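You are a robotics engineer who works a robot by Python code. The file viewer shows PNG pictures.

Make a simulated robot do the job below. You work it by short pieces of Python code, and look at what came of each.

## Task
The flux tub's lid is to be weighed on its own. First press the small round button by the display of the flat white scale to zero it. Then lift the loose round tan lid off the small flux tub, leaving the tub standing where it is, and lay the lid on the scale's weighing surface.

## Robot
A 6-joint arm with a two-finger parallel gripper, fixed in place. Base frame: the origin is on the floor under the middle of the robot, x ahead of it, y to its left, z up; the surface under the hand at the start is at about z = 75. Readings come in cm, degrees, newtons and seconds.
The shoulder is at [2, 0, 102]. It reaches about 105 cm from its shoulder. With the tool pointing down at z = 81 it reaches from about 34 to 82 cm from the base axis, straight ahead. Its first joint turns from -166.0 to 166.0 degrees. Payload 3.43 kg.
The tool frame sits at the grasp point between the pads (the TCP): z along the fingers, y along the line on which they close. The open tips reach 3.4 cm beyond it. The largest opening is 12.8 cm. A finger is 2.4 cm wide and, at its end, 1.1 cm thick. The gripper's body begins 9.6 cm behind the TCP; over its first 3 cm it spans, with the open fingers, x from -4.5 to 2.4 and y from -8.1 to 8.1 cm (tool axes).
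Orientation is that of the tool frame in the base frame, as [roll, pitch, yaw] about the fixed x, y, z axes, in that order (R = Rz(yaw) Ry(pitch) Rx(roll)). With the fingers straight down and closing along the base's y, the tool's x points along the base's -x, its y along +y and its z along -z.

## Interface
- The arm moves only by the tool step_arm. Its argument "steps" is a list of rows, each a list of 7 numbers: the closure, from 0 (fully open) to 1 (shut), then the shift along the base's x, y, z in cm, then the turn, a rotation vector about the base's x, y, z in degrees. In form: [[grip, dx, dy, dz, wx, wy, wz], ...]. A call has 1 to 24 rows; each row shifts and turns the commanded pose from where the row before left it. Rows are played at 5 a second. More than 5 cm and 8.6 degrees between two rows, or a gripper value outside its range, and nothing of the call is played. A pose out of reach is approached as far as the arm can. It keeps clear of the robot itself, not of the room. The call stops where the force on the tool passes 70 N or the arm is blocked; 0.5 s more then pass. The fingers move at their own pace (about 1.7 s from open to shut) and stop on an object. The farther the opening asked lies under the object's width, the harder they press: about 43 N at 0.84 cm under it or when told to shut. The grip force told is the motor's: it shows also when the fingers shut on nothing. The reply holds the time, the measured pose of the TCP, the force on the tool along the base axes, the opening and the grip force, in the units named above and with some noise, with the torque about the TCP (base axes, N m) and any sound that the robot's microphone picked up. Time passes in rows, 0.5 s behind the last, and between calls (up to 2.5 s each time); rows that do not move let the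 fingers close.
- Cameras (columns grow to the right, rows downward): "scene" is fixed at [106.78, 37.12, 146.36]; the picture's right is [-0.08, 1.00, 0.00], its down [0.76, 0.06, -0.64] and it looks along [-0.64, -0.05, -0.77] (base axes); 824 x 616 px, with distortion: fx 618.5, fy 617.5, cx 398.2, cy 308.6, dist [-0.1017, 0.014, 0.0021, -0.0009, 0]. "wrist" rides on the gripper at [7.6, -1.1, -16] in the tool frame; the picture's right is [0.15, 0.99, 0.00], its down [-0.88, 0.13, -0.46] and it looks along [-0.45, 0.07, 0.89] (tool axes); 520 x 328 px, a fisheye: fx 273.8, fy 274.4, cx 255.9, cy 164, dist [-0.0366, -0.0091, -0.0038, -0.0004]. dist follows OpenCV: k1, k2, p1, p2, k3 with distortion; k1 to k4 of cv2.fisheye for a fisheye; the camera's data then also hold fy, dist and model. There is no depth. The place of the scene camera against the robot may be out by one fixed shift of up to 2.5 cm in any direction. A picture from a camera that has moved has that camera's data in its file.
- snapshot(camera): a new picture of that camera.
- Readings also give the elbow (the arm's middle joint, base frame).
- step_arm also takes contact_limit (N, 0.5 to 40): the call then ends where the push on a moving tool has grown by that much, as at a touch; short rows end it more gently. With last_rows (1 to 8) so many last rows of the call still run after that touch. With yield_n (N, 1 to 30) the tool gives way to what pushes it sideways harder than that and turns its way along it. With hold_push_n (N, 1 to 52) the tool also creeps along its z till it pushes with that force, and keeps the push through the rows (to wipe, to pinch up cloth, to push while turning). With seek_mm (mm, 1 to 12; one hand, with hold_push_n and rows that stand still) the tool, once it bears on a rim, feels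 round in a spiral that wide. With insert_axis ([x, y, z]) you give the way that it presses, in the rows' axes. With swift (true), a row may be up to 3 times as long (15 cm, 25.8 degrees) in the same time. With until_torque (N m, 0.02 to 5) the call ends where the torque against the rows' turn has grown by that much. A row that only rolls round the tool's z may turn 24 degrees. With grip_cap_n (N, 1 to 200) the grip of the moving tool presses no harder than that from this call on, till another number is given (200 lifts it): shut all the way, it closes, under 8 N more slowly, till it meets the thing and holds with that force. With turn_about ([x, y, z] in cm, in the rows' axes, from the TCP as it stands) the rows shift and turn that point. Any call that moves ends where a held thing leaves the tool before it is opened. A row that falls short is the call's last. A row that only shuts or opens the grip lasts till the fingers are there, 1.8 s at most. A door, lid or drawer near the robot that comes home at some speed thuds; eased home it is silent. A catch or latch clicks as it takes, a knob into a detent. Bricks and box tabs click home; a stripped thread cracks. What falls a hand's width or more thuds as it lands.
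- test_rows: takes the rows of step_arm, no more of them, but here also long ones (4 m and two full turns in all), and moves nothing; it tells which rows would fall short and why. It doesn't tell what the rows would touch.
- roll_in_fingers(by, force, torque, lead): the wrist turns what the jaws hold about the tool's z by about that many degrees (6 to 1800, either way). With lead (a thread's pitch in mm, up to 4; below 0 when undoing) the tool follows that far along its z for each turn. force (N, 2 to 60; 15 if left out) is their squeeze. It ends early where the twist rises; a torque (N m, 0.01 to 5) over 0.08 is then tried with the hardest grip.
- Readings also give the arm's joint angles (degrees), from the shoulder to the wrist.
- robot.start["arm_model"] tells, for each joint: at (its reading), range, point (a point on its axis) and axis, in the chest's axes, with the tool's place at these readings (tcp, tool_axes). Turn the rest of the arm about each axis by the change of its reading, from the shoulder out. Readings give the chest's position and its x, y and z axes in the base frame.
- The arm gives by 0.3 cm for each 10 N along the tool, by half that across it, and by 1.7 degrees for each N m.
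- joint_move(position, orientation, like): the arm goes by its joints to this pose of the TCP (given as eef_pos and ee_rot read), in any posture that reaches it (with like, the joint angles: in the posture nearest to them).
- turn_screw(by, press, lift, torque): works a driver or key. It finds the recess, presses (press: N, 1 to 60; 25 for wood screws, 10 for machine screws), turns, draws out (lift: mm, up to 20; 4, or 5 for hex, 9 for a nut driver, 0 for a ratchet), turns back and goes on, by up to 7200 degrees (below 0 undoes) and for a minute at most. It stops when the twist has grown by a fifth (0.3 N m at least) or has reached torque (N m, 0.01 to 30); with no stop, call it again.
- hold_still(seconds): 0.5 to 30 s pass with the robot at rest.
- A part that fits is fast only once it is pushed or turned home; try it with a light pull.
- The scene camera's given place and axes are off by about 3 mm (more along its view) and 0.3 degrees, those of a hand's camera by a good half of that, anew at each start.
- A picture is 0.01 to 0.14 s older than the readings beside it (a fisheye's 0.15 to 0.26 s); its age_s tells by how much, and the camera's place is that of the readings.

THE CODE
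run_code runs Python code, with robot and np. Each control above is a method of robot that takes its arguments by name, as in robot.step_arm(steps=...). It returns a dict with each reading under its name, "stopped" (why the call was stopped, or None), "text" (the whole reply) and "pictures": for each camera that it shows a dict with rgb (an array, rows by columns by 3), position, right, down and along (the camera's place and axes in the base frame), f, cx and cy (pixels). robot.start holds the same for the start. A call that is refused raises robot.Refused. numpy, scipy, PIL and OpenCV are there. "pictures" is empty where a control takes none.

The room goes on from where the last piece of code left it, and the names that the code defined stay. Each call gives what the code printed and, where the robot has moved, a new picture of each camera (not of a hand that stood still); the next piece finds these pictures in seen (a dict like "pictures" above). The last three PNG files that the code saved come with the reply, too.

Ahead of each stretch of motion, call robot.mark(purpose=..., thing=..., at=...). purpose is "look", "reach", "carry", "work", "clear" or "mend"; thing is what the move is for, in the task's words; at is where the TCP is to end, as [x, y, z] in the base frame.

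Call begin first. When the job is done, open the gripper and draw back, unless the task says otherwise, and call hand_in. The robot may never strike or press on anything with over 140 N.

Request:
begin()

```text
The code runs in /workdir/runs/start0.
time_s: 0.0
eef_pos: [39.81, 44.17, 99.44]
ee_rot: [-180.0, 0.0, -180.0]
force: [0.3, 0.1, 0.2]
wrist_torque: [-0.04, 0.01, -0.01]
gripper_width: 12.79
gripper_force: 0.1
joint angles: [-49.5, 23.6, 0.0, 89.6, 0.0, 66.7, 49.5]
elbow: [14.65, 14.59, 136.69]
chest position: [-0.05, 0.05, 101.8]
chest axes: [[1.0, -0.0002, -0.0003], [0.0002, 1.0, -0.0001], [0.0003, 0.0001, 1.0]]
at 0 s; pictures: scene, wrist
```

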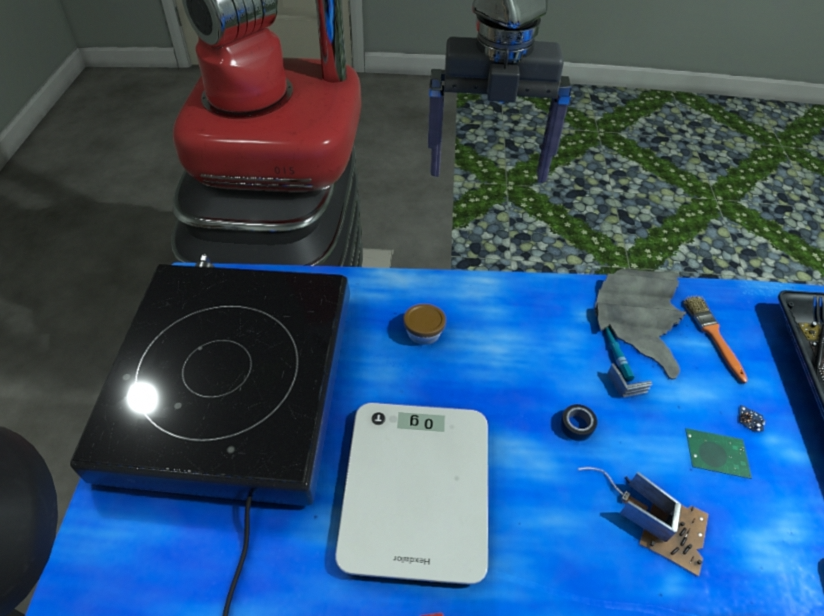

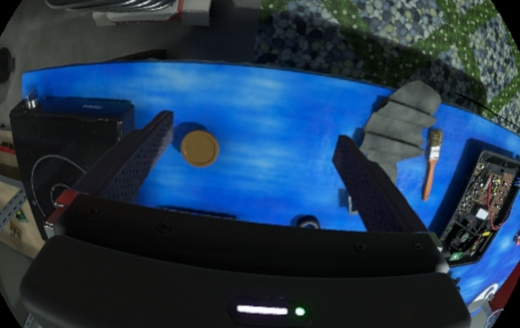

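```python
import cv2
from PIL import Image
st=robot.start
print({k:v for k,v in st.items() if k not in('pictures',)})
for n,p in st['pictures'].items():
    print(n,{k:v for k,v in p.items() if k!='rgb'})
def crop(p,box,s,name):
    im=Image.fromarray(p['rgb']).crop(box)
    im=im.resize((im.width*s,im.height*s),Image.BICUBIC); im.save(name)
crop(st['pictures']['scene'],(385,285,465,365),10,'a.png')
crop(st['pictures']['scene'],(325,385,505,595),5,'b.png')
crop(st['pictures']['wrist'],(160,110,240,190),10,'c.png')
```

```text
{'stopped': None, 'text': 'time_s: 0.0\neef_pos: [39.81, 44.17, 99.44]\nee_rot: [-180.0, 0.0, -180.0]\nforce: [0.3, 0.1, 0.2]\nwrist_torque: [-0.04, 0.01, -0.01]\ngripper_width: 12.79\ngripper_force: 0.1\njoint angles: [-49.5, 23.6, 0.0, 89.6, 0.0, 66.7, 49.5]\nelbow: [14.65, 14.59, 136.69]\nchest position: [-0.05, 0.05, 101.8]\nchest axes: [[1.0, -0.0002, -0.0003], [0.0002, 1.0, -0.0001], [0.0003, 0.0001, 1.0]]', 'time_s': 0.0, 'eef_pos': [39.81, 44.17, 99.44], 'ee_rot': [-180.0, 0.0, -180.0], 'force': [0.3, 0.1, 0.2], 'wrist_torque': [-0.04, 0.01, -0.01], 'gripper_width': 12.79, 'gripper_force': 0.1, 'joint angles': [-49.5, 23.6, 0.0, 89.6, 0.0, 66.7, 49.5], 'elbow': [14.65, 14.59, 136.69], 'chest position': [-0.05, 0.05, 101.8], 'chest axes': [[1.0, -0.0002, -0.0003], [0.0002, 1.0, -0.0001], [0.0003, 0.0001, 1.0]], 'arm_model': {'at': [-49.47, 23.61, 0.0, 89.61, 0.01, 66.75, 49.45], 'range': [[-164.0, 164.0], [-84.0, 118.0], [0.0, 0.0], [2.0, 147.0], [-164.0, 164.0], [-115.0, 115.0], [-172.0, 172.0]], 'point': [[1.98, -0.01, -17.35], [1.97, -0.01, 0.15], [5.08, 3.63, 11.1], [14.72, 14.91, 35.05], [23.42, 25.08, 33.67], [39.73, 44.16, 22.91], [39.74, 44.16, 15.91]], 'axis': [[0.0003, 0.0001, -1.0], [-0.76, 0.6499, -0.0002], [0.0, 0.0, 0.0], [-0.76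, 0.6499, -0.0002], [0.5973, 0.6985, -0.3941], [-0.76, 0.6499, 0.0], [0.0005, 0.0006, -1.0]], 'slides': [False, False, False, False, False, False, False], 'tcp': [39.75, 44.17, -2.19], 'tool_axes': [[-1.0, -0.0002, -0.0005], [-0.0002, 1.0, 0.0006], [0.0005, 0.0006, -1.0]]}}
scene {'position': array([106.78,  37.12, 146.36]), 'right': array([-0.0822,  0.9966,  0.    ]), 'down': array([ 0.7638,  0.063 , -0.6423]), 'along': array([-0.6402, -0.0528, -0.7664]), 'f': 618.5, 'cx': 398.2, 'cy': 308.6, 'fy': 617.5, 'dist': array([-0.1017,  0.014 ,  0.0021, -0.0009,  0.    ]), 'model': 'radial', 'age_s': 0.1}
wrist {'position': array([ 32.21,  42.97, 115.55]), 'right': array([-0.1457,  0.9893,  0.0014]), 'down': array([0.8805, 0.1291, 0.456 ]), 'along': array([ 0.4509,  0.0676, -0.89  ]), 'f': 273.8, 'cx': 255.9, 'cy': 164.0, 'fy': 274.4, 'dist': array([-0.0366, -0.0091, -0.0038, -0.0004]), 'model': 'fisheye', 'age_s': 0.203}
at 0 s; pictures: a.png, b.png, c.png
```

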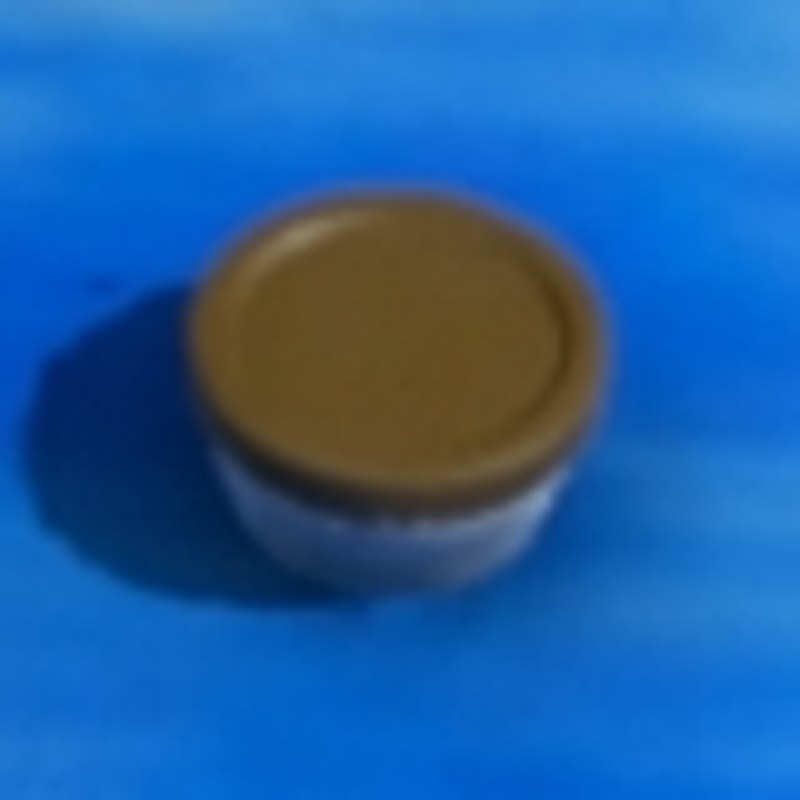

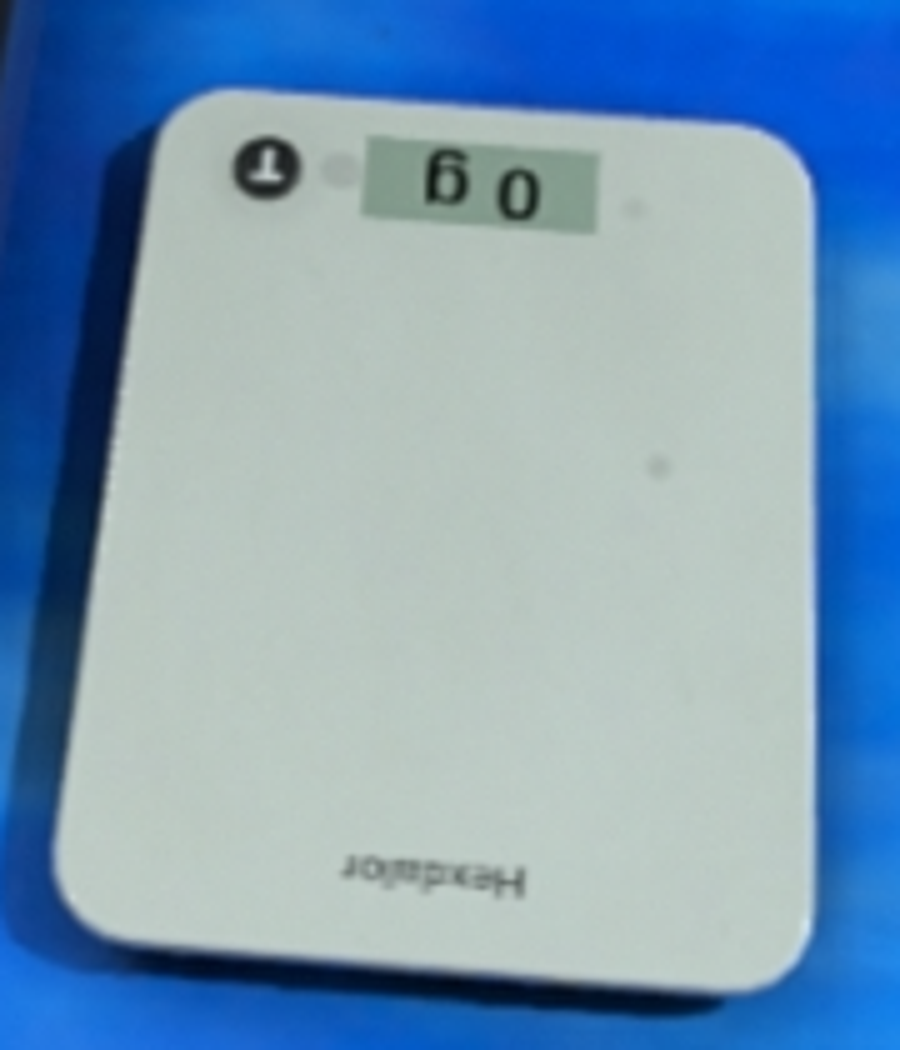

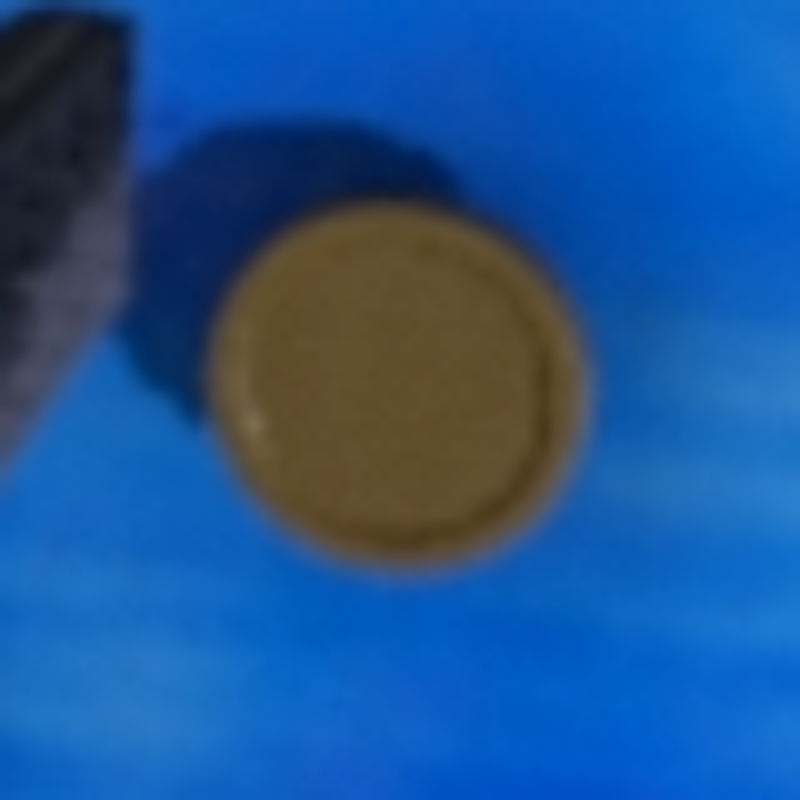

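```python
def K(p): return np.array([[p['f'],0,p['cx']],[0,p['fy'],p['cy']],[0,0,1.]])
def ray(p,uv):
    a=np.array(uv,float).reshape(-1,1,2)
    if p['model']=='fisheye': n=cv2.fisheye.undistortPoints(a,K(p),np.array(p['dist'],float))
    else: n=cv2.undistortPoints(a,K(p),np.array(p['dist'],float))
    n=n.reshape(-1,2)
    d=n[:,:1]*p['right']+n[:,1:]*p['down']+p['along']
    d/=np.linalg.norm(d,axis=1)[:,None]
    return d.squeeze()
def proj(p,X,off=0):
    X=np.array(X,float).reshape(-1,3)-(p['position']+off)
    c=np.stack([X@p['right'],X@p['down'],X@p['along']],1).reshape(-1,1,3)
    if p['model']=='fisheye': u,_=cv2.fisheye.projectPoints(c,np.zeros(3),np.zeros(3),K(p),np.array(p['dist'],float))
    else: u,_=cv2.projectPoints(c,np.zeros(3),np.zeros(3),K(p),np.array(p['dist'],float))
    return u.reshape(-1,2).squeeze()
def onz(p,uv,z,off=0):
    d=np.atleast_2d(ray(p,uv)); o=p['position']+off
    return (o+d*((z-o[2])/d[:,2:3])).squeeze()
def tri(obs):
    A=np.zeros((3,3));b=np.zeros(3)
    for o,d in obs:
        M=np.eye(3)-np.outer(d,d);A+=M;b+=M@o
    X=np.linalg.solve(A,b)
    return X,[np.linalg.norm(np.cross(X-o,d)) for o,d in obs]
S0=st['pictures']['scene'];W0=st['pictures']['wrist']
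ls=(385+39.9-.5,285+34.0-.5); lw=(160+40-.5,110+38.6-.5)
print(tri([(S0['position'],ray(S0,ls)),(W0['position'],ray(W0,lw))]))
for z in (75,77,78,79,80): print(z,onz(S0,ls,z),onz(W0,lw,z),onz(S0,(378,418.3),z))
print(proj(S0,[[39.81,44.17-6.4-.55,99.44-3.4],[39.81,44.17+6.4+.55,99.44-3.4]]))
print(proj(W0,[[39.81,44.17-6.4,99.44-3.4],[39.81,44.17+6.4,99.44-3.4]]))
crop(S0,(410,30,590,200),6,'a.png')
crop(W0,(0,0,520,328),3,'b.png')
```

```text
(array([50.3182594 , 36.50688496, 76.84922719]), [np.float64(0.24534083447671698), np.float64(0.24534083447673008)])
75 [48.7658531  36.24143742 75.        ] [51.20026074 36.45634461 75.        ] [66.14490337 31.10936913 75.        ]
77 [50.39181013 36.26606081 77.        ] [50.26362642 36.77760998 77.        ] [67.28377939 31.27782851 77.        ]
78 [51.20478865 36.27837251 78.        ] [49.79530927 36.93824266 78.        ] [67.85321741 31.36205821 78.        ]
79 [52.01776717 36.2906842  79.        ] [49.32699211 37.09887535 79.        ] [68.42265542 31.4462879  79.        ]
80 [52.83074568 36.3029959  80.        ] [48.85867495 37.25950803 80.        ] [68.99209343 31.53051759 80.        ]
[[440.43859808 166.92417029]
 [545.45259574 173.06529558]]
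[[175.10996525 126.91320086]
 [335.2721584  148.75377536]]
at 0 s; pictures: a.png, b.png
```

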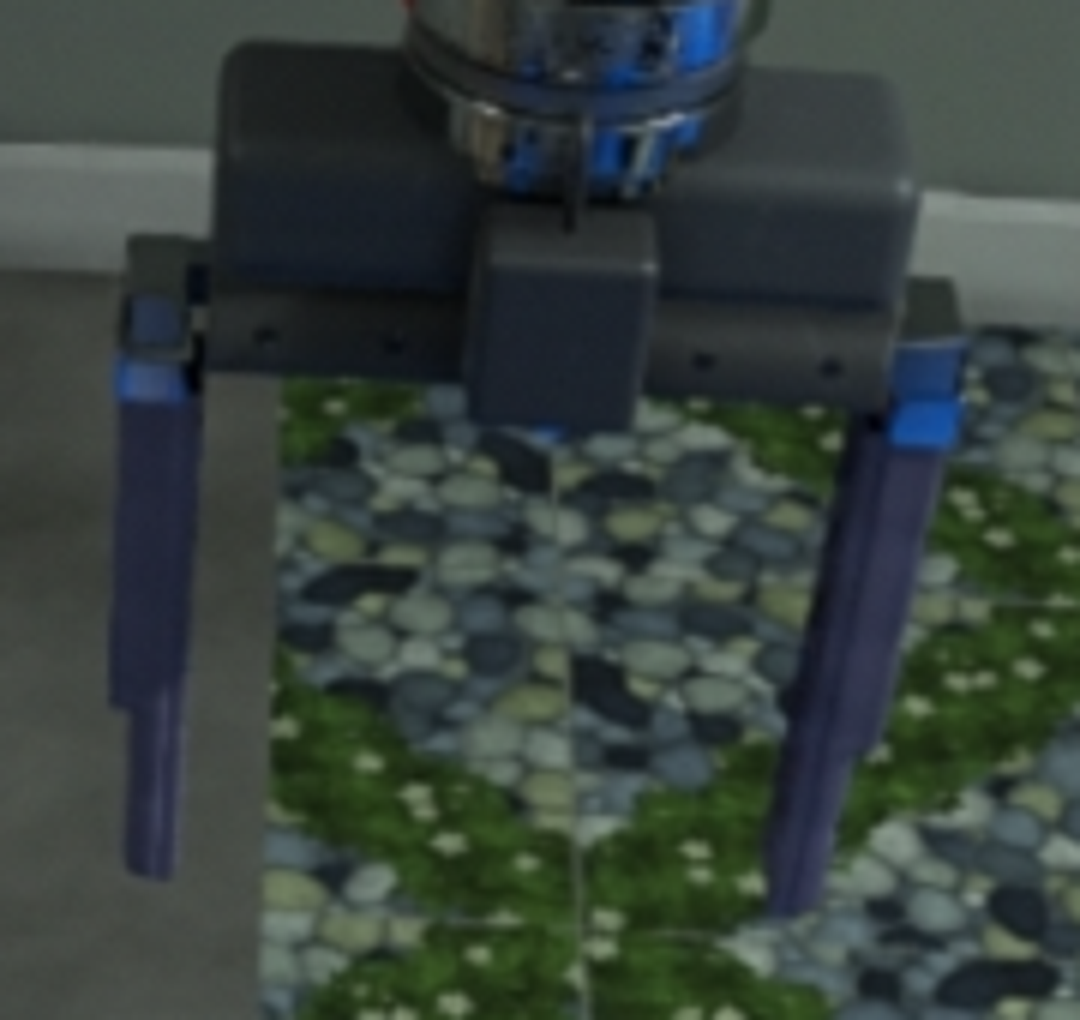

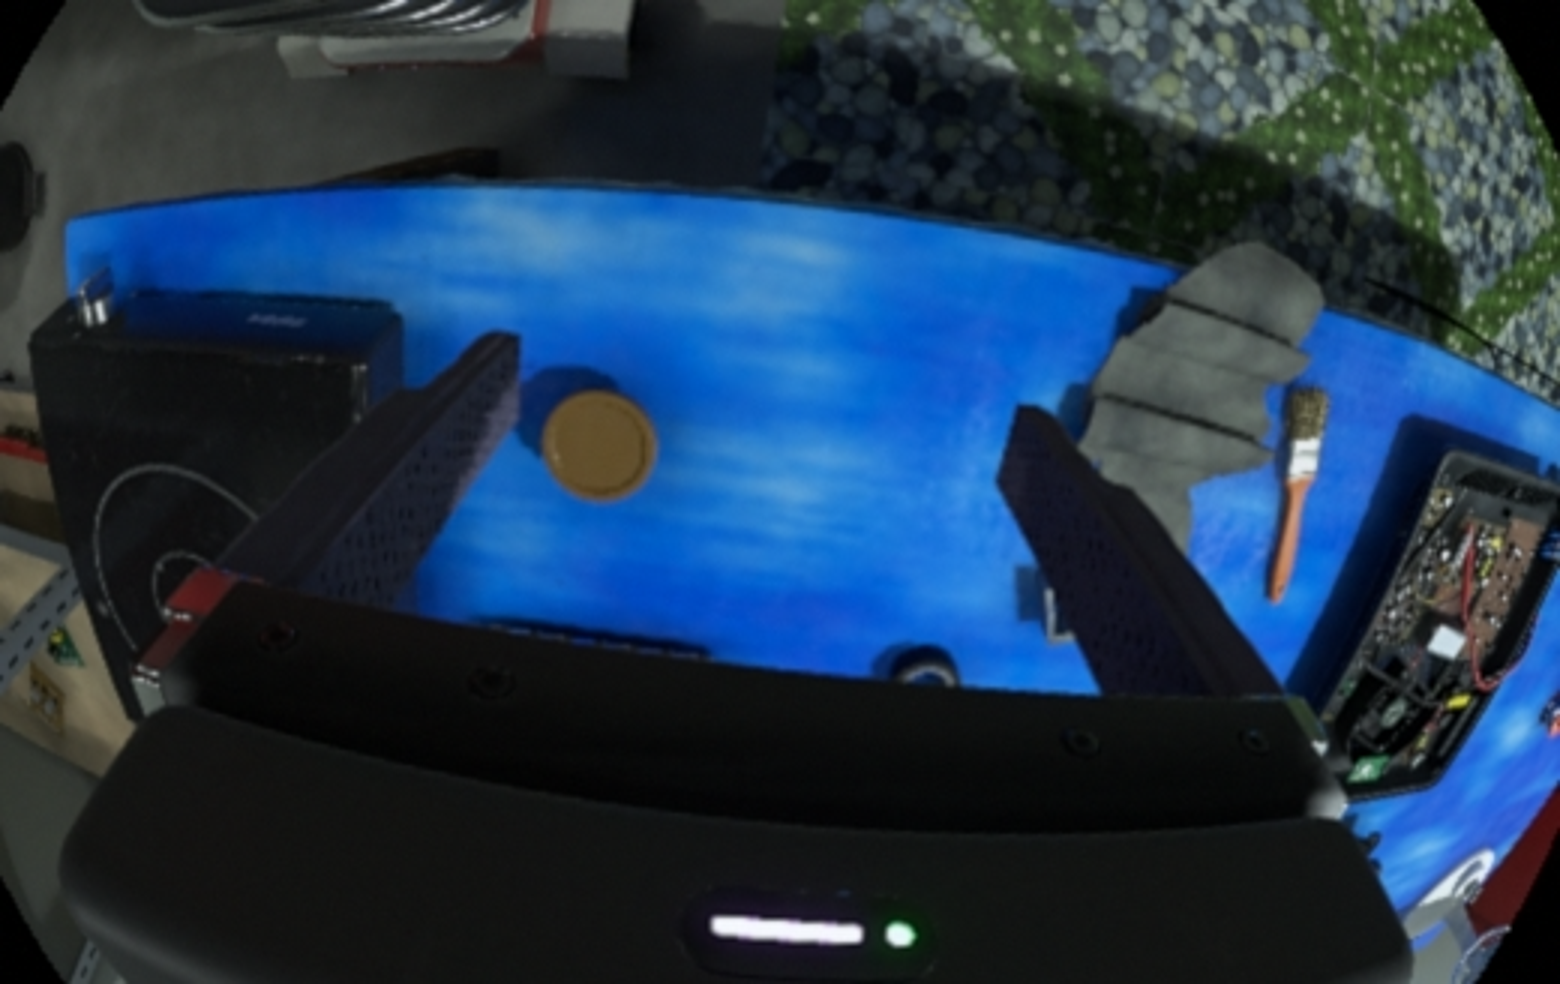

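```python
from scipy.optimize import least_squares
from scipy.spatial.transform import Rotation as Rot
crop(S0,(560,255,780,455),5,'a.png')
crop(W0,(280,70,460,240),6,'b.png')
off0=np.array([-1.1,0.6,-0.3])
for uv in [(358,402),(488,410),(488,585),(334,572),(378,418.3),(417,492)]:
    print(uv,onz(S0,uv,77,off0))
for t in ([66.3,32,80.3],[74,37.5,81],[76,37.5,81],[72,37,81]):
    d=np.array(t)-st['eef_pos']
    print(t,robot.test_rows(steps=[[1,*d,0,0,0]])['text'])
```

```text
(358, 402) [64.17151845 29.07373025 77.        ]
(488, 410) [64.01318799 45.87265952 77.        ]
(488, 585) [85.89946036 45.80023396 77.        ]
(334, 572) [85.84327512 29.08961858 77.        ]
(378, 418.3) [66.3546108  31.90309742 77.        ]
(417, 492) [75.83743344 37.47959038 77.        ]
[66.3, 32, 80.3] every row is in reach
[74, 37.5, 81] would fall short: row 1 (row 1: the arm is stretched; short by 1.1 cm and 0.0 degrees; no clear posture reaches the last pose from here; it does with the tool turned by [21.0, -21.0, 0.0] degrees about the base axes)
[76, 37.5, 81] would fall short: row 1 (row 1: the arm is stretched; short by 3.8 cm and 0.0 degrees; no clear posture reaches the last pose from here; it does with the tool turned by [21.0, -21.0, 0.0] degrees about the base axes)
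[72, 37, 81] every row is in reach
at 0 s; pictures: scene, wrist, a.png, b.png
```

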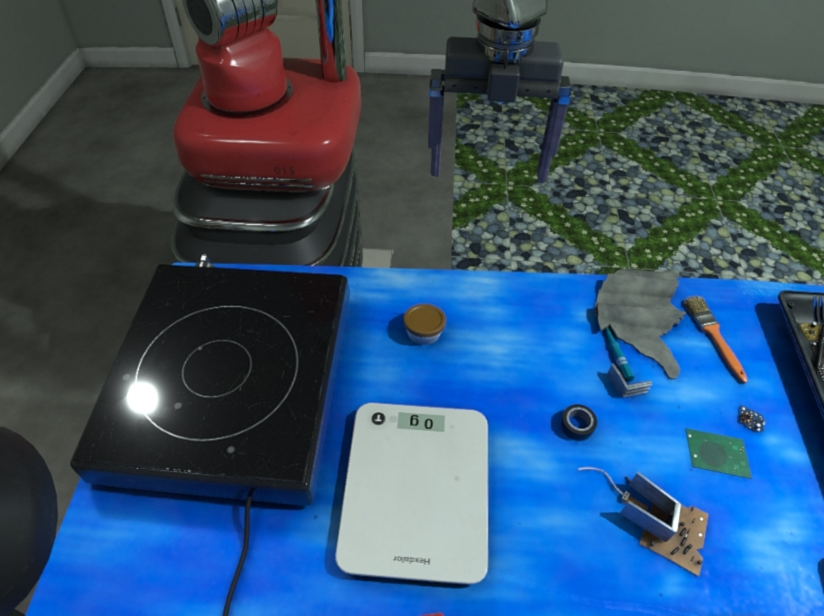

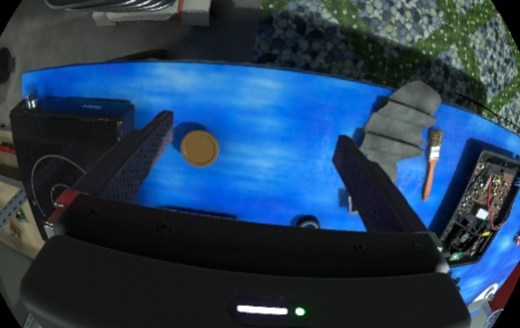

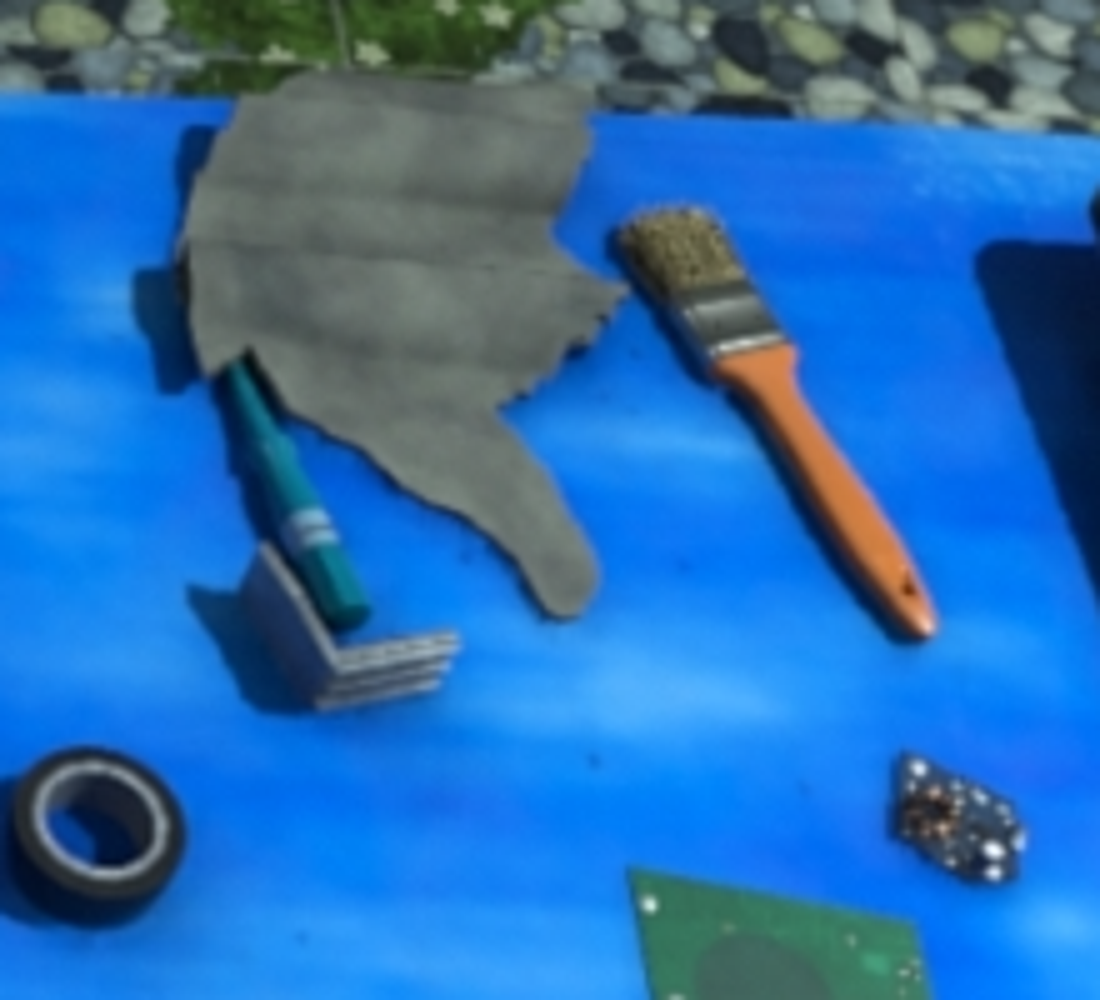

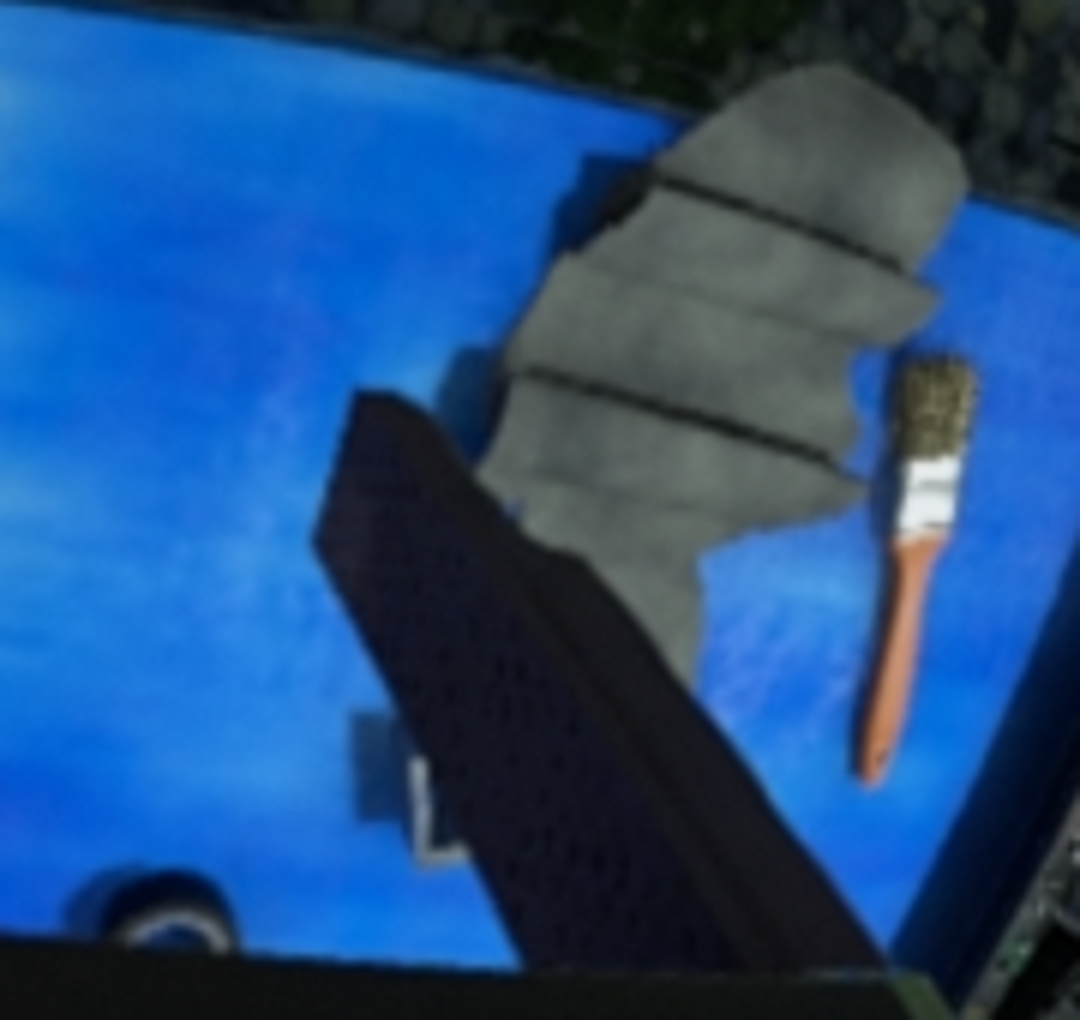

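```python
sa=lambda u,v:(560+u/5-.5,255+v/5-.5); wb=lambda u,v:(280+u/6-.5,70+v/6-.5)
F=[(sa(908,582),wb(882,758),None),(sa(628,291),wb(866,487),None),(sa(498,408),wb(700,552),None),(sa(338,660),wb(424,858),None),(sa(265,545),wb(416,760),None),(sa(188,585),wb(350,710),75),(sa(183,127),wb(585,157),75),(ls,lw,None)]
tips=[((434.5,176.2),[39.81+1.05,44.17-6.95,96.04]),((541.7,182.0),[39.81+1.05,44.17+6.95,96.04])]
def res(x):
    off=x[:3];r=[]
    for i,(s,w,z) in enumerate(F):
        X=x[3+3*i:6+3*i]
        r+=list(proj(S0,X,off)-s)+list(proj(W0,X)-w)
        if z: r.append((X[2]-z)*3)
    for s,X in tips: r+=list(proj(S0,X,off)-s)
    return np.array(r)
x0=np.concatenate([off0]+[onz(W0,w,76) for s,w,z in F])
o=least_squares(res,x0);print(o.x.reshape(-1,3).round(2),o.fun.round(1))
off=o.x[:3]
for z in (76.5,77,77.5):print(onz(S0,(378,418.3),z,off))
for lean in (6,8,10,12,15):
  for t in ([76,37.5,81],[76,37.5,85]):
    d=np.array(t)-st['eef_pos']
    print(lean,t,robot.test_rows(steps=[[1,*d,0,-lean,0]])['text'])
```

```text
[[-1.28  0.67 -0.28]
 [54.39 81.97 76.09]
 [44.77 75.71 76.71]
 [48.41 71.49 75.23]
 [59.   64.55 77.27]
 [55.46 63.02 77.38]
 [55.34 61.47 75.07]
 [37.64 63.59 75.03]
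 [49.93 36.92 77.73]] [ 0.  -0.  -0.  -0.   0.1 -0.  -0.1 -0.  -0.3  0.1  0.4  0.1 -0.1  0.
  0.1  0.  -0.2  0.1  0.3  0.1 -0.2  0.1  0.3 -0.   0.2  0.2 -0.  -0.2
 -0.1  0.1 -0.2 -0.   0.2  0.   0.3 -0.4  0.4  0.1]
[65.87494085 31.92743507 76.5       ]
[66.15965986 31.96954991 77.        ]
[66.44437886 32.01166476 77.5       ]
6 [76, 37.5, 81] would fall short: row 1 (row 1: the arm is stretched; short by 0.4 cm and 0.0 degrees; no clear posture reaches the last pose from here; it does with the tool turned by [11.0, -11.0, 1.0] degrees about the base axes)
6 [76, 37.5, 85] would fall short: row 1 (row 1: the arm is stretched; short by 0.8 cm and 0.0 degrees; no clear posture reaches the last pose from here; it does with the tool turned by [21.0, -21.0, 2.0] degrees about the base axes)
8 [76, 37.5, 81] every row is in reach
8 [76, 37.5, 85] every row is in reach
10 [76, 37.5, 81] every row is in reach
10 [76, 37.5, 85] every row is in reach
12 [76, 37.5, 81] every row is in reach
12 [76, 37.5, 85] every row is in reach
15 [76, 37.5, 81] every row is in reach
15 [76, 37.5, 85] every row is in reach
at 0 s; pictures: scene, wrist
```

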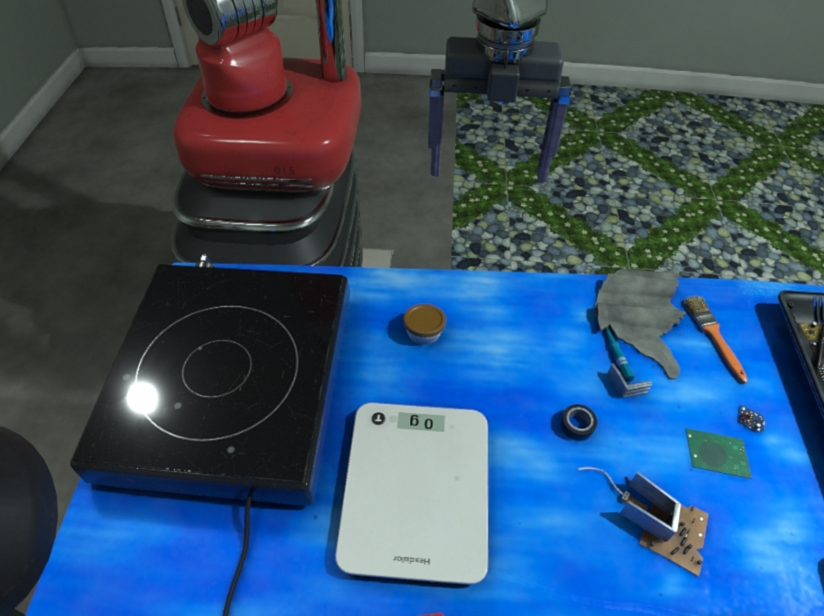

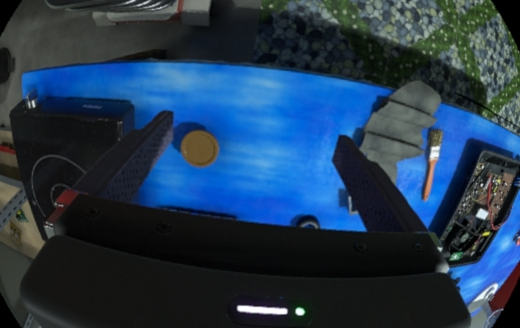

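```python
cmd=dict(p=np.array(st['eef_pos'],float),R=Rot.from_euler('xyz',st['ee_rot'],degrees=True))
RD=Rot.from_euler('xyz',[180,0,180],degrees=True)
def path(to,n,grip,R=None,ctrl=None,ease=True):
    P=[cmd['p']]+[np.array(c,float) for c in (ctrl or [])]+[np.array(to,float)]
    def bez(t):
        Q=list(P)
        while len(Q)>1: Q=[a*(1-t)+b*t for a,b in zip(Q[:-1],Q[1:])]
        return Q[0]
    ts=np.linspace(0,1,400);pts=np.array([bez(t) for t in ts])
    L=np.r_[0,np.cumsum(np.linalg.norm(np.diff(pts,axis=0),axis=1))]
    u=np.linspace(0,1,n+1);s=u*u*(3-2*u) if ease else u
    pp=np.array([bez(np.interp(si*L[-1],L,ts)) for si in s]) if L[-1]>1e-6 else np.array([P[0]]*(n+1))
    rv=np.zeros(3) if R is None else (R*cmd['R'].inv()).as_rotvec(degrees=True)
    g=grip if hasattr(grip,'__len__') else [grip]*n
    return [[float(g[i]),*map(float,pp[i+1]-pp[i]),*map(float,rv*(s[i+1]-s[i]))] for i in range(n)]
def go(rows,**kw):
    r=robot.step_arm(steps=rows,**kw)
    if r['stopped']:
        cmd['p']=np.array(r['eef_pos'],float)
    else:
        for w in rows:
            cmd['p']=cmd['p']+np.array(w[1:4]);cmd['R']=Rot.from_rotvec(w[4:],degrees=True)*cmd['R']
    print(r['text']);print('stopped',r['stopped'],'cmd',cmd['p'].round(2))
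    return r
robot.mark(purpose='reach',thing='small round button of the scale',at=[66.1,31.95,81.2])
r=go(path([66.1,31.95,87.5],12,1,ctrl=[[60,34.8,97]]))
W1=r['pictures']['wrist'];S1=r['pictures']['scene']
```

```text
time_s: 3.5
eef_pos: [66.11, 31.95, 87.74]
ee_rot: [179.9, 0.0, -179.9]
force: [-0.4, 0.0, -0.2]
wrist_torque: [-0.01, -0.03, 0.04]
gripper_width: 0.01
gripper_force: 31.3
joint angles: [-26.5, 49.6, 0.0, 63.1, 0.1, 67.3, 26.4]
elbow: [31.33, 14.79, 124.75]
joints allow a turn about the tool's z of: [140.0, -190.0]
chest position: [-0.03, 0.05, 101.8]
chest axes: [[1.0, -0.0002, -0.0005], [0.0002, 1.0, -0.0001], [0.0005, 0.0001, 1.0]]
stopped None cmd [66.1  31.95 87.5 ]
Traceback (most recent call last):
  File "code5", line 28, in <module>
    W1=r['pictures']['wrist'];S1=r['pictures']['scene']
       ~~~~~~~~~~~~~^^^^^^^^^
KeyError: 'wrist'
at 3 s; pictures: scene, wrist
```

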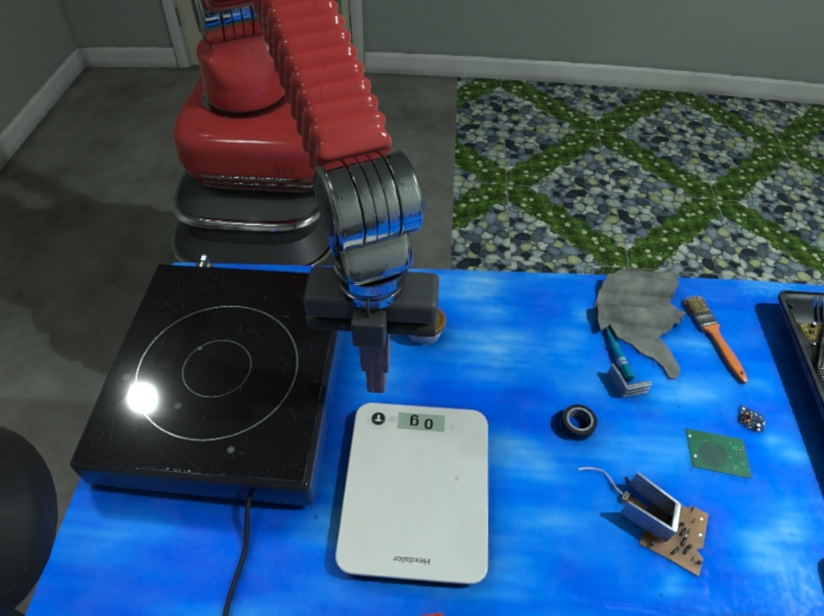

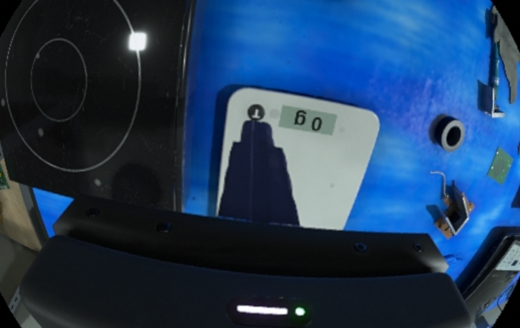

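```python
W1=seen['wrist'];S1=seen['scene']
print({k:v for k,v in W1.items() if k!='rgb'})
crop(W1,(215,80,345,150),9,'a.png')
crop(S1,(345,360,455,440),10,'b.png')
def dark_centroid(p,c,rad):
    g=p['rgb'].astype(float).mean(2);yy,xx=np.mgrid[:g.shape[0],:g.shape[1]]
    m=((xx-c[0])**2+(yy-c[1])**2<rad**2)&(g<105)
    cs,_=cv2.findContours(m.astype(np.uint8),cv2.RETR_EXTERNAL,cv2.CHAIN_APPROX_NONE)
    return cv2.fitEllipse(max(cs,key=len))
print(dark_centroid(W1,(256,112),9.5),dark_centroid(S1,(378,418),9))
```

```text
{'position': array([ 58.31,  30.73, 103.69]), 'right': array([-0.1481,  0.989 ,  0.0038]), 'down': array([0.8805, 0.1302, 0.4558]), 'along': array([ 0.4502,  0.0709, -0.8901]), 'f': 273.8, 'cx': 255.9, 'cy': 164.0, 'fy': 274.4, 'dist': array([-0.0366, -0.0091, -0.0038, -0.0004]), 'model': 'fisheye', 'age_s': 0.198}
((255.64804077148438, 112.44684600830078), (15.865156173706055, 16.95651626586914), 3.608347177505493) ((377.9215087890625, 418.25787353515625), (11.625594139099121, 12.50672721862793), 79.73055267333984)
at 3 s; pictures: a.png, b.png
```

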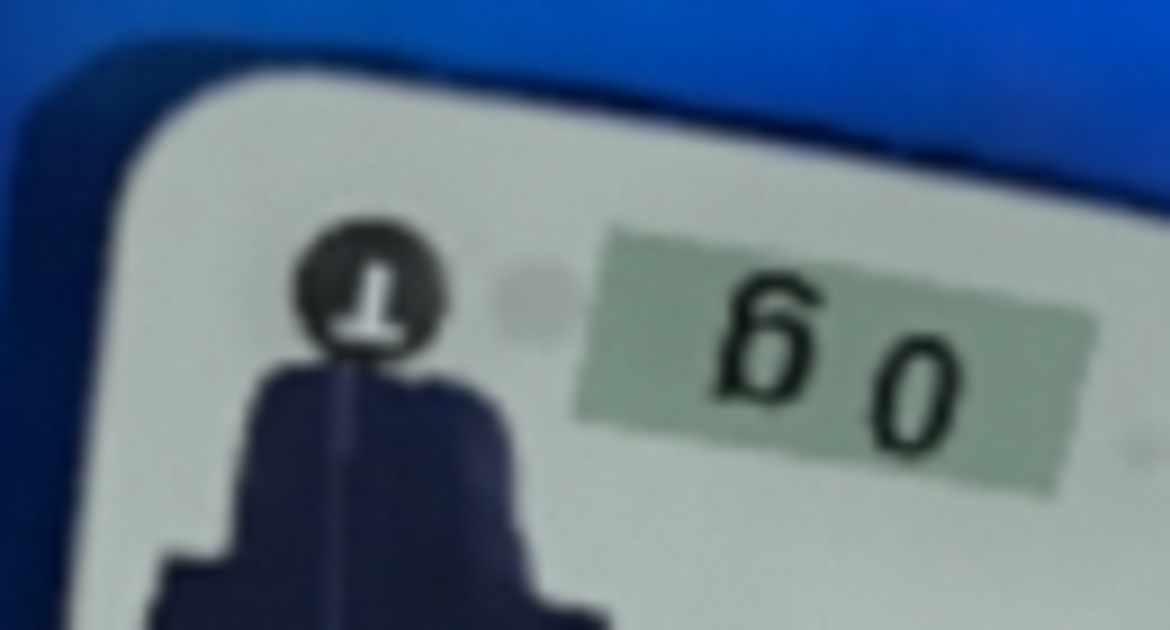

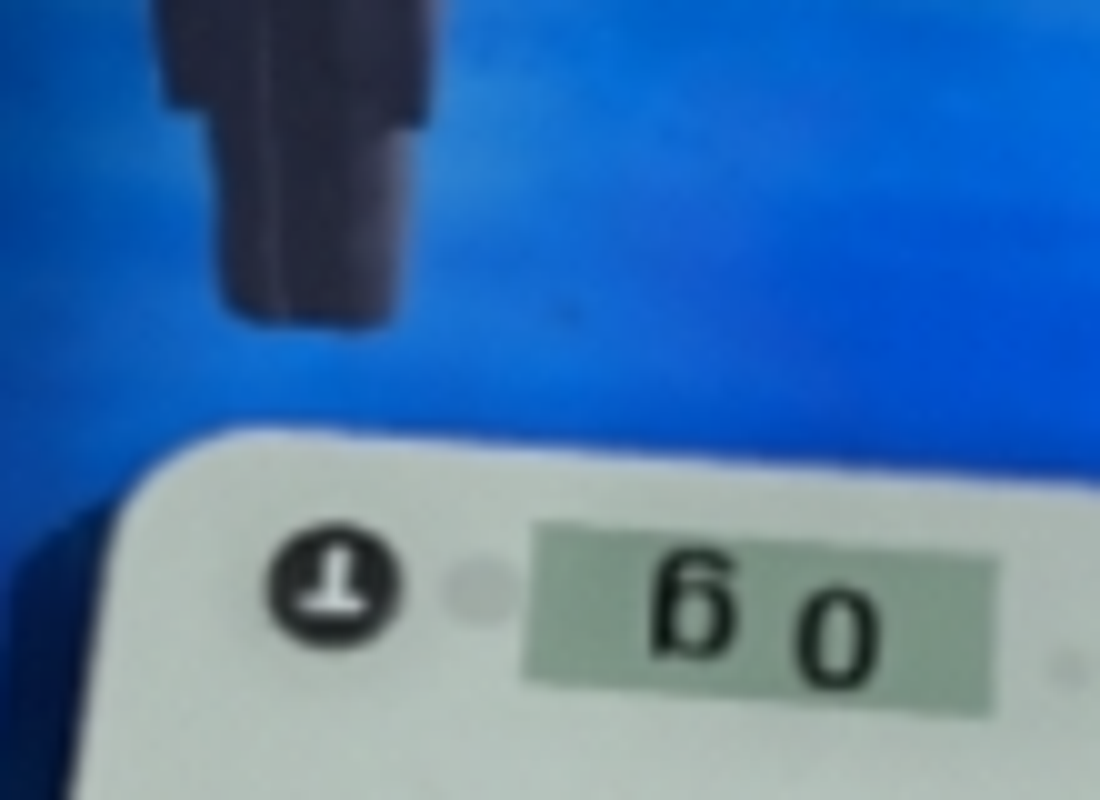

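```python
wa=lambda u,v:(215+u/9-.5,80+v/9-.5); sb=lambda u,v:(345+u/10-.5,360+v/10-.5)
for n,w,s in [('T cross',wa(370,329),sb(332,603)),('T foot',wa(380,262),sb(339,547)),('btn',(255.6,112),(377.9,418.2)),('d1',wa(613,226),sb(533,520)),('d2',wa(1102,316),sb(1001,555)),('d3',wa(1055,498),sb(993,718)),('d4',wa(572,417),sb(522,682)),('spot',wa(538,302),sb(482,590))]:
    X,e=tri([(S1['position']+off,ray(S1,s)),(W1['position'],ray(W1,w))]);print(n,X.round(2),np.round(e,2))
s=robot.snapshot(camera='wrist');print(s['text']);print({k:v for k,v in s['pictures']['wrist'].items() if k!='rgb'})
print(proj(S1,[66.11+1.05,31.95,87.74-3.4],off),sb(310,330))
print(proj(W1,[66.11-1.05,31.95,87.74-3.4]),wa(385,372))
```

```text
T cross [66.4  31.99 77.05] [0.03 0.03]
T foot [65.6  31.99 77.08] [0.02 0.02]
btn [66.04 31.95 76.82] [0.01 0.01]
d1 [64.85 34.46 76.85] [0.08 0.08]
d2 [64.88 40.43 76.84] [0.03 0.03]
d3 [67.22 40.42 76.81] [0.04 0.04]
d4 [67.18 34.47 76.78] [0.03 0.03]
spot [65.89 33.85 76.75] [0.03 0.03]
taken
{'position': array([ 58.31,  30.73, 103.69]), 'right': array([-0.1481,  0.989 ,  0.0038]), 'down': array([0.8805, 0.1302, 0.4558]), 'along': array([ 0.4502,  0.0709, -0.8901]), 'f': 273.8, 'cx': 255.9, 'cy': 164.0, 'fy': 274.4, 'dist': array([-0.0366, -0.0091, -0.0038, -0.0004]), 'model': 'fisheye', 'age_s': 0.198}
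[375.36465159 394.123484  ] (375.5, 392.5)
[257.68286743 127.59453421] (257.27777777777777, 120.83333333333334)
at 3 s; pictures: none, as the robot has not moved
```

```python
r=go(path([66.15,31.97,81.1],5,1))
robot.mark(purpose='work',thing='small round button of the scale',at=[66.1,31.97,80.2])
rows=[[1,0,0,-0.12,0,0,0]]*14+[[1,0,0,0.5,0,0,0],[1,0,0,1.0,0,0,0],[1,0,0,1.0,0,0,0]]
r=go(rows,contact_limit=6,last_rows=3)
```

```text
time_s: 4.8
eef_pos: [66.09, 31.98, 81.24]
ee_rot: [-180.0, -0.1, -179.9]
force: [0.2, 0.8, -0.7]
wrist_torque: [-0.02, -0.02, 0.0]
gripper_width: 0.01
gripper_force: 31.5
joint angles: [-26.5, 53.7, 0.0, 65.1, 0.1, 61.2, 26.3]
elbow: [32.84, 15.22, 122.27]
joints allow a turn about the tool's z of: [140.0, -190.0]
chest position: [-0.03, 0.05, 101.8]
chest axes: [[1.0, -0.0002, -0.0005], [0.0002, 1.0, 0.0], [0.0005, 0.0, 1.0]]
stopped None cmd [66.15 31.97 81.1 ]
time_s: 8.7
eef_pos: [66.16, 31.95, 82.69]
ee_rot: [179.9, 0.0, -179.9]
force: [-0.2, 1.1, -0.1]
wrist_torque: [0.01, 0.01, -0.01]
gripper_width: 0.01
gripper_force: 31.5
joint angles: [-26.5, 52.6, 0.0, 64.9, 0.1, 62.4, 26.3]
elbow: [32.77, 15.4, 122.91]
joints allow a turn about the tool's z of: [140.0, -190.0]
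a touch in row 12; it went on from row 15
chest position: [-0.03, 0.05, 101.8]
chest axes: [[1.0, -0.0001, -0.0005], [0.0001, 1.0, -0.0001], [0.0005, 0.0001, 1.0]]
heard: click
stopped None cmd [66.15 31.97 81.92]
at 9 s; pictures: scene, wrist
```

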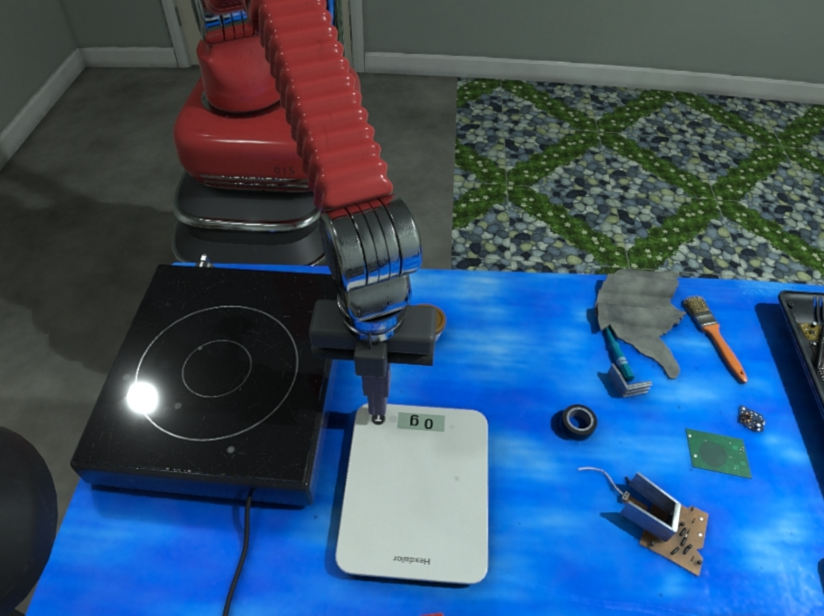

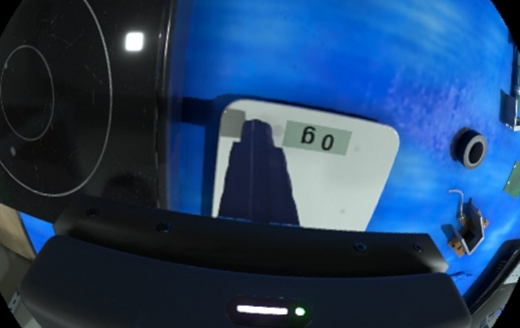

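```python
cmd['p']=np.array([66.13,31.96,82.68])
W2=seen['wrist'];print(W2['position'])
def circ(c,r,z,n=200):
    a=np.linspace(0,2*np.pi,n);return np.stack([c[0]+r*np.cos(a),c[1]+r*np.sin(a),np.full(n,z)],1)
def overlay(p,box,s,curves,name,o=0,gain=1):
    im=np.array(Image.fromarray(p['rgb']).crop(box).resize(((box[2]-box[0])*s,(box[3]-box[1])*s),Image.BICUBIC))
    im=np.clip(im.astype(float)*gain,0,255).astype(np.uint8).copy()
    for X,col in curves:
        u=(np.atleast_2d(proj(p,X,o))+.5-np.array(box[:2]))*s
        for q in u: cv2.circle(im,(int(q[0]),int(q[1])),1,col,-1)
    Image.fromarray(im).save(name)
c=(49.93,36.92)
cur=[(circ(c,3.0,77.73),(255,0,0)),(circ(c,3.0,77.1),(0,255,0)),(circ(c,2.4,75),(255,255,0))]
overlay(S0,(395,295,455,355),16,cur,'a.png',off,1.5)
overlay(S0,(395,295,455,355),16,[],'b.png',off,1.8)
overlay(W0,(170,120,230,180),16,cur[:2],'c.png',0,1.5)
```

```text
[58.37 30.78 98.7 ]
at 9 s; pictures: a.png, b.png, c.png
```

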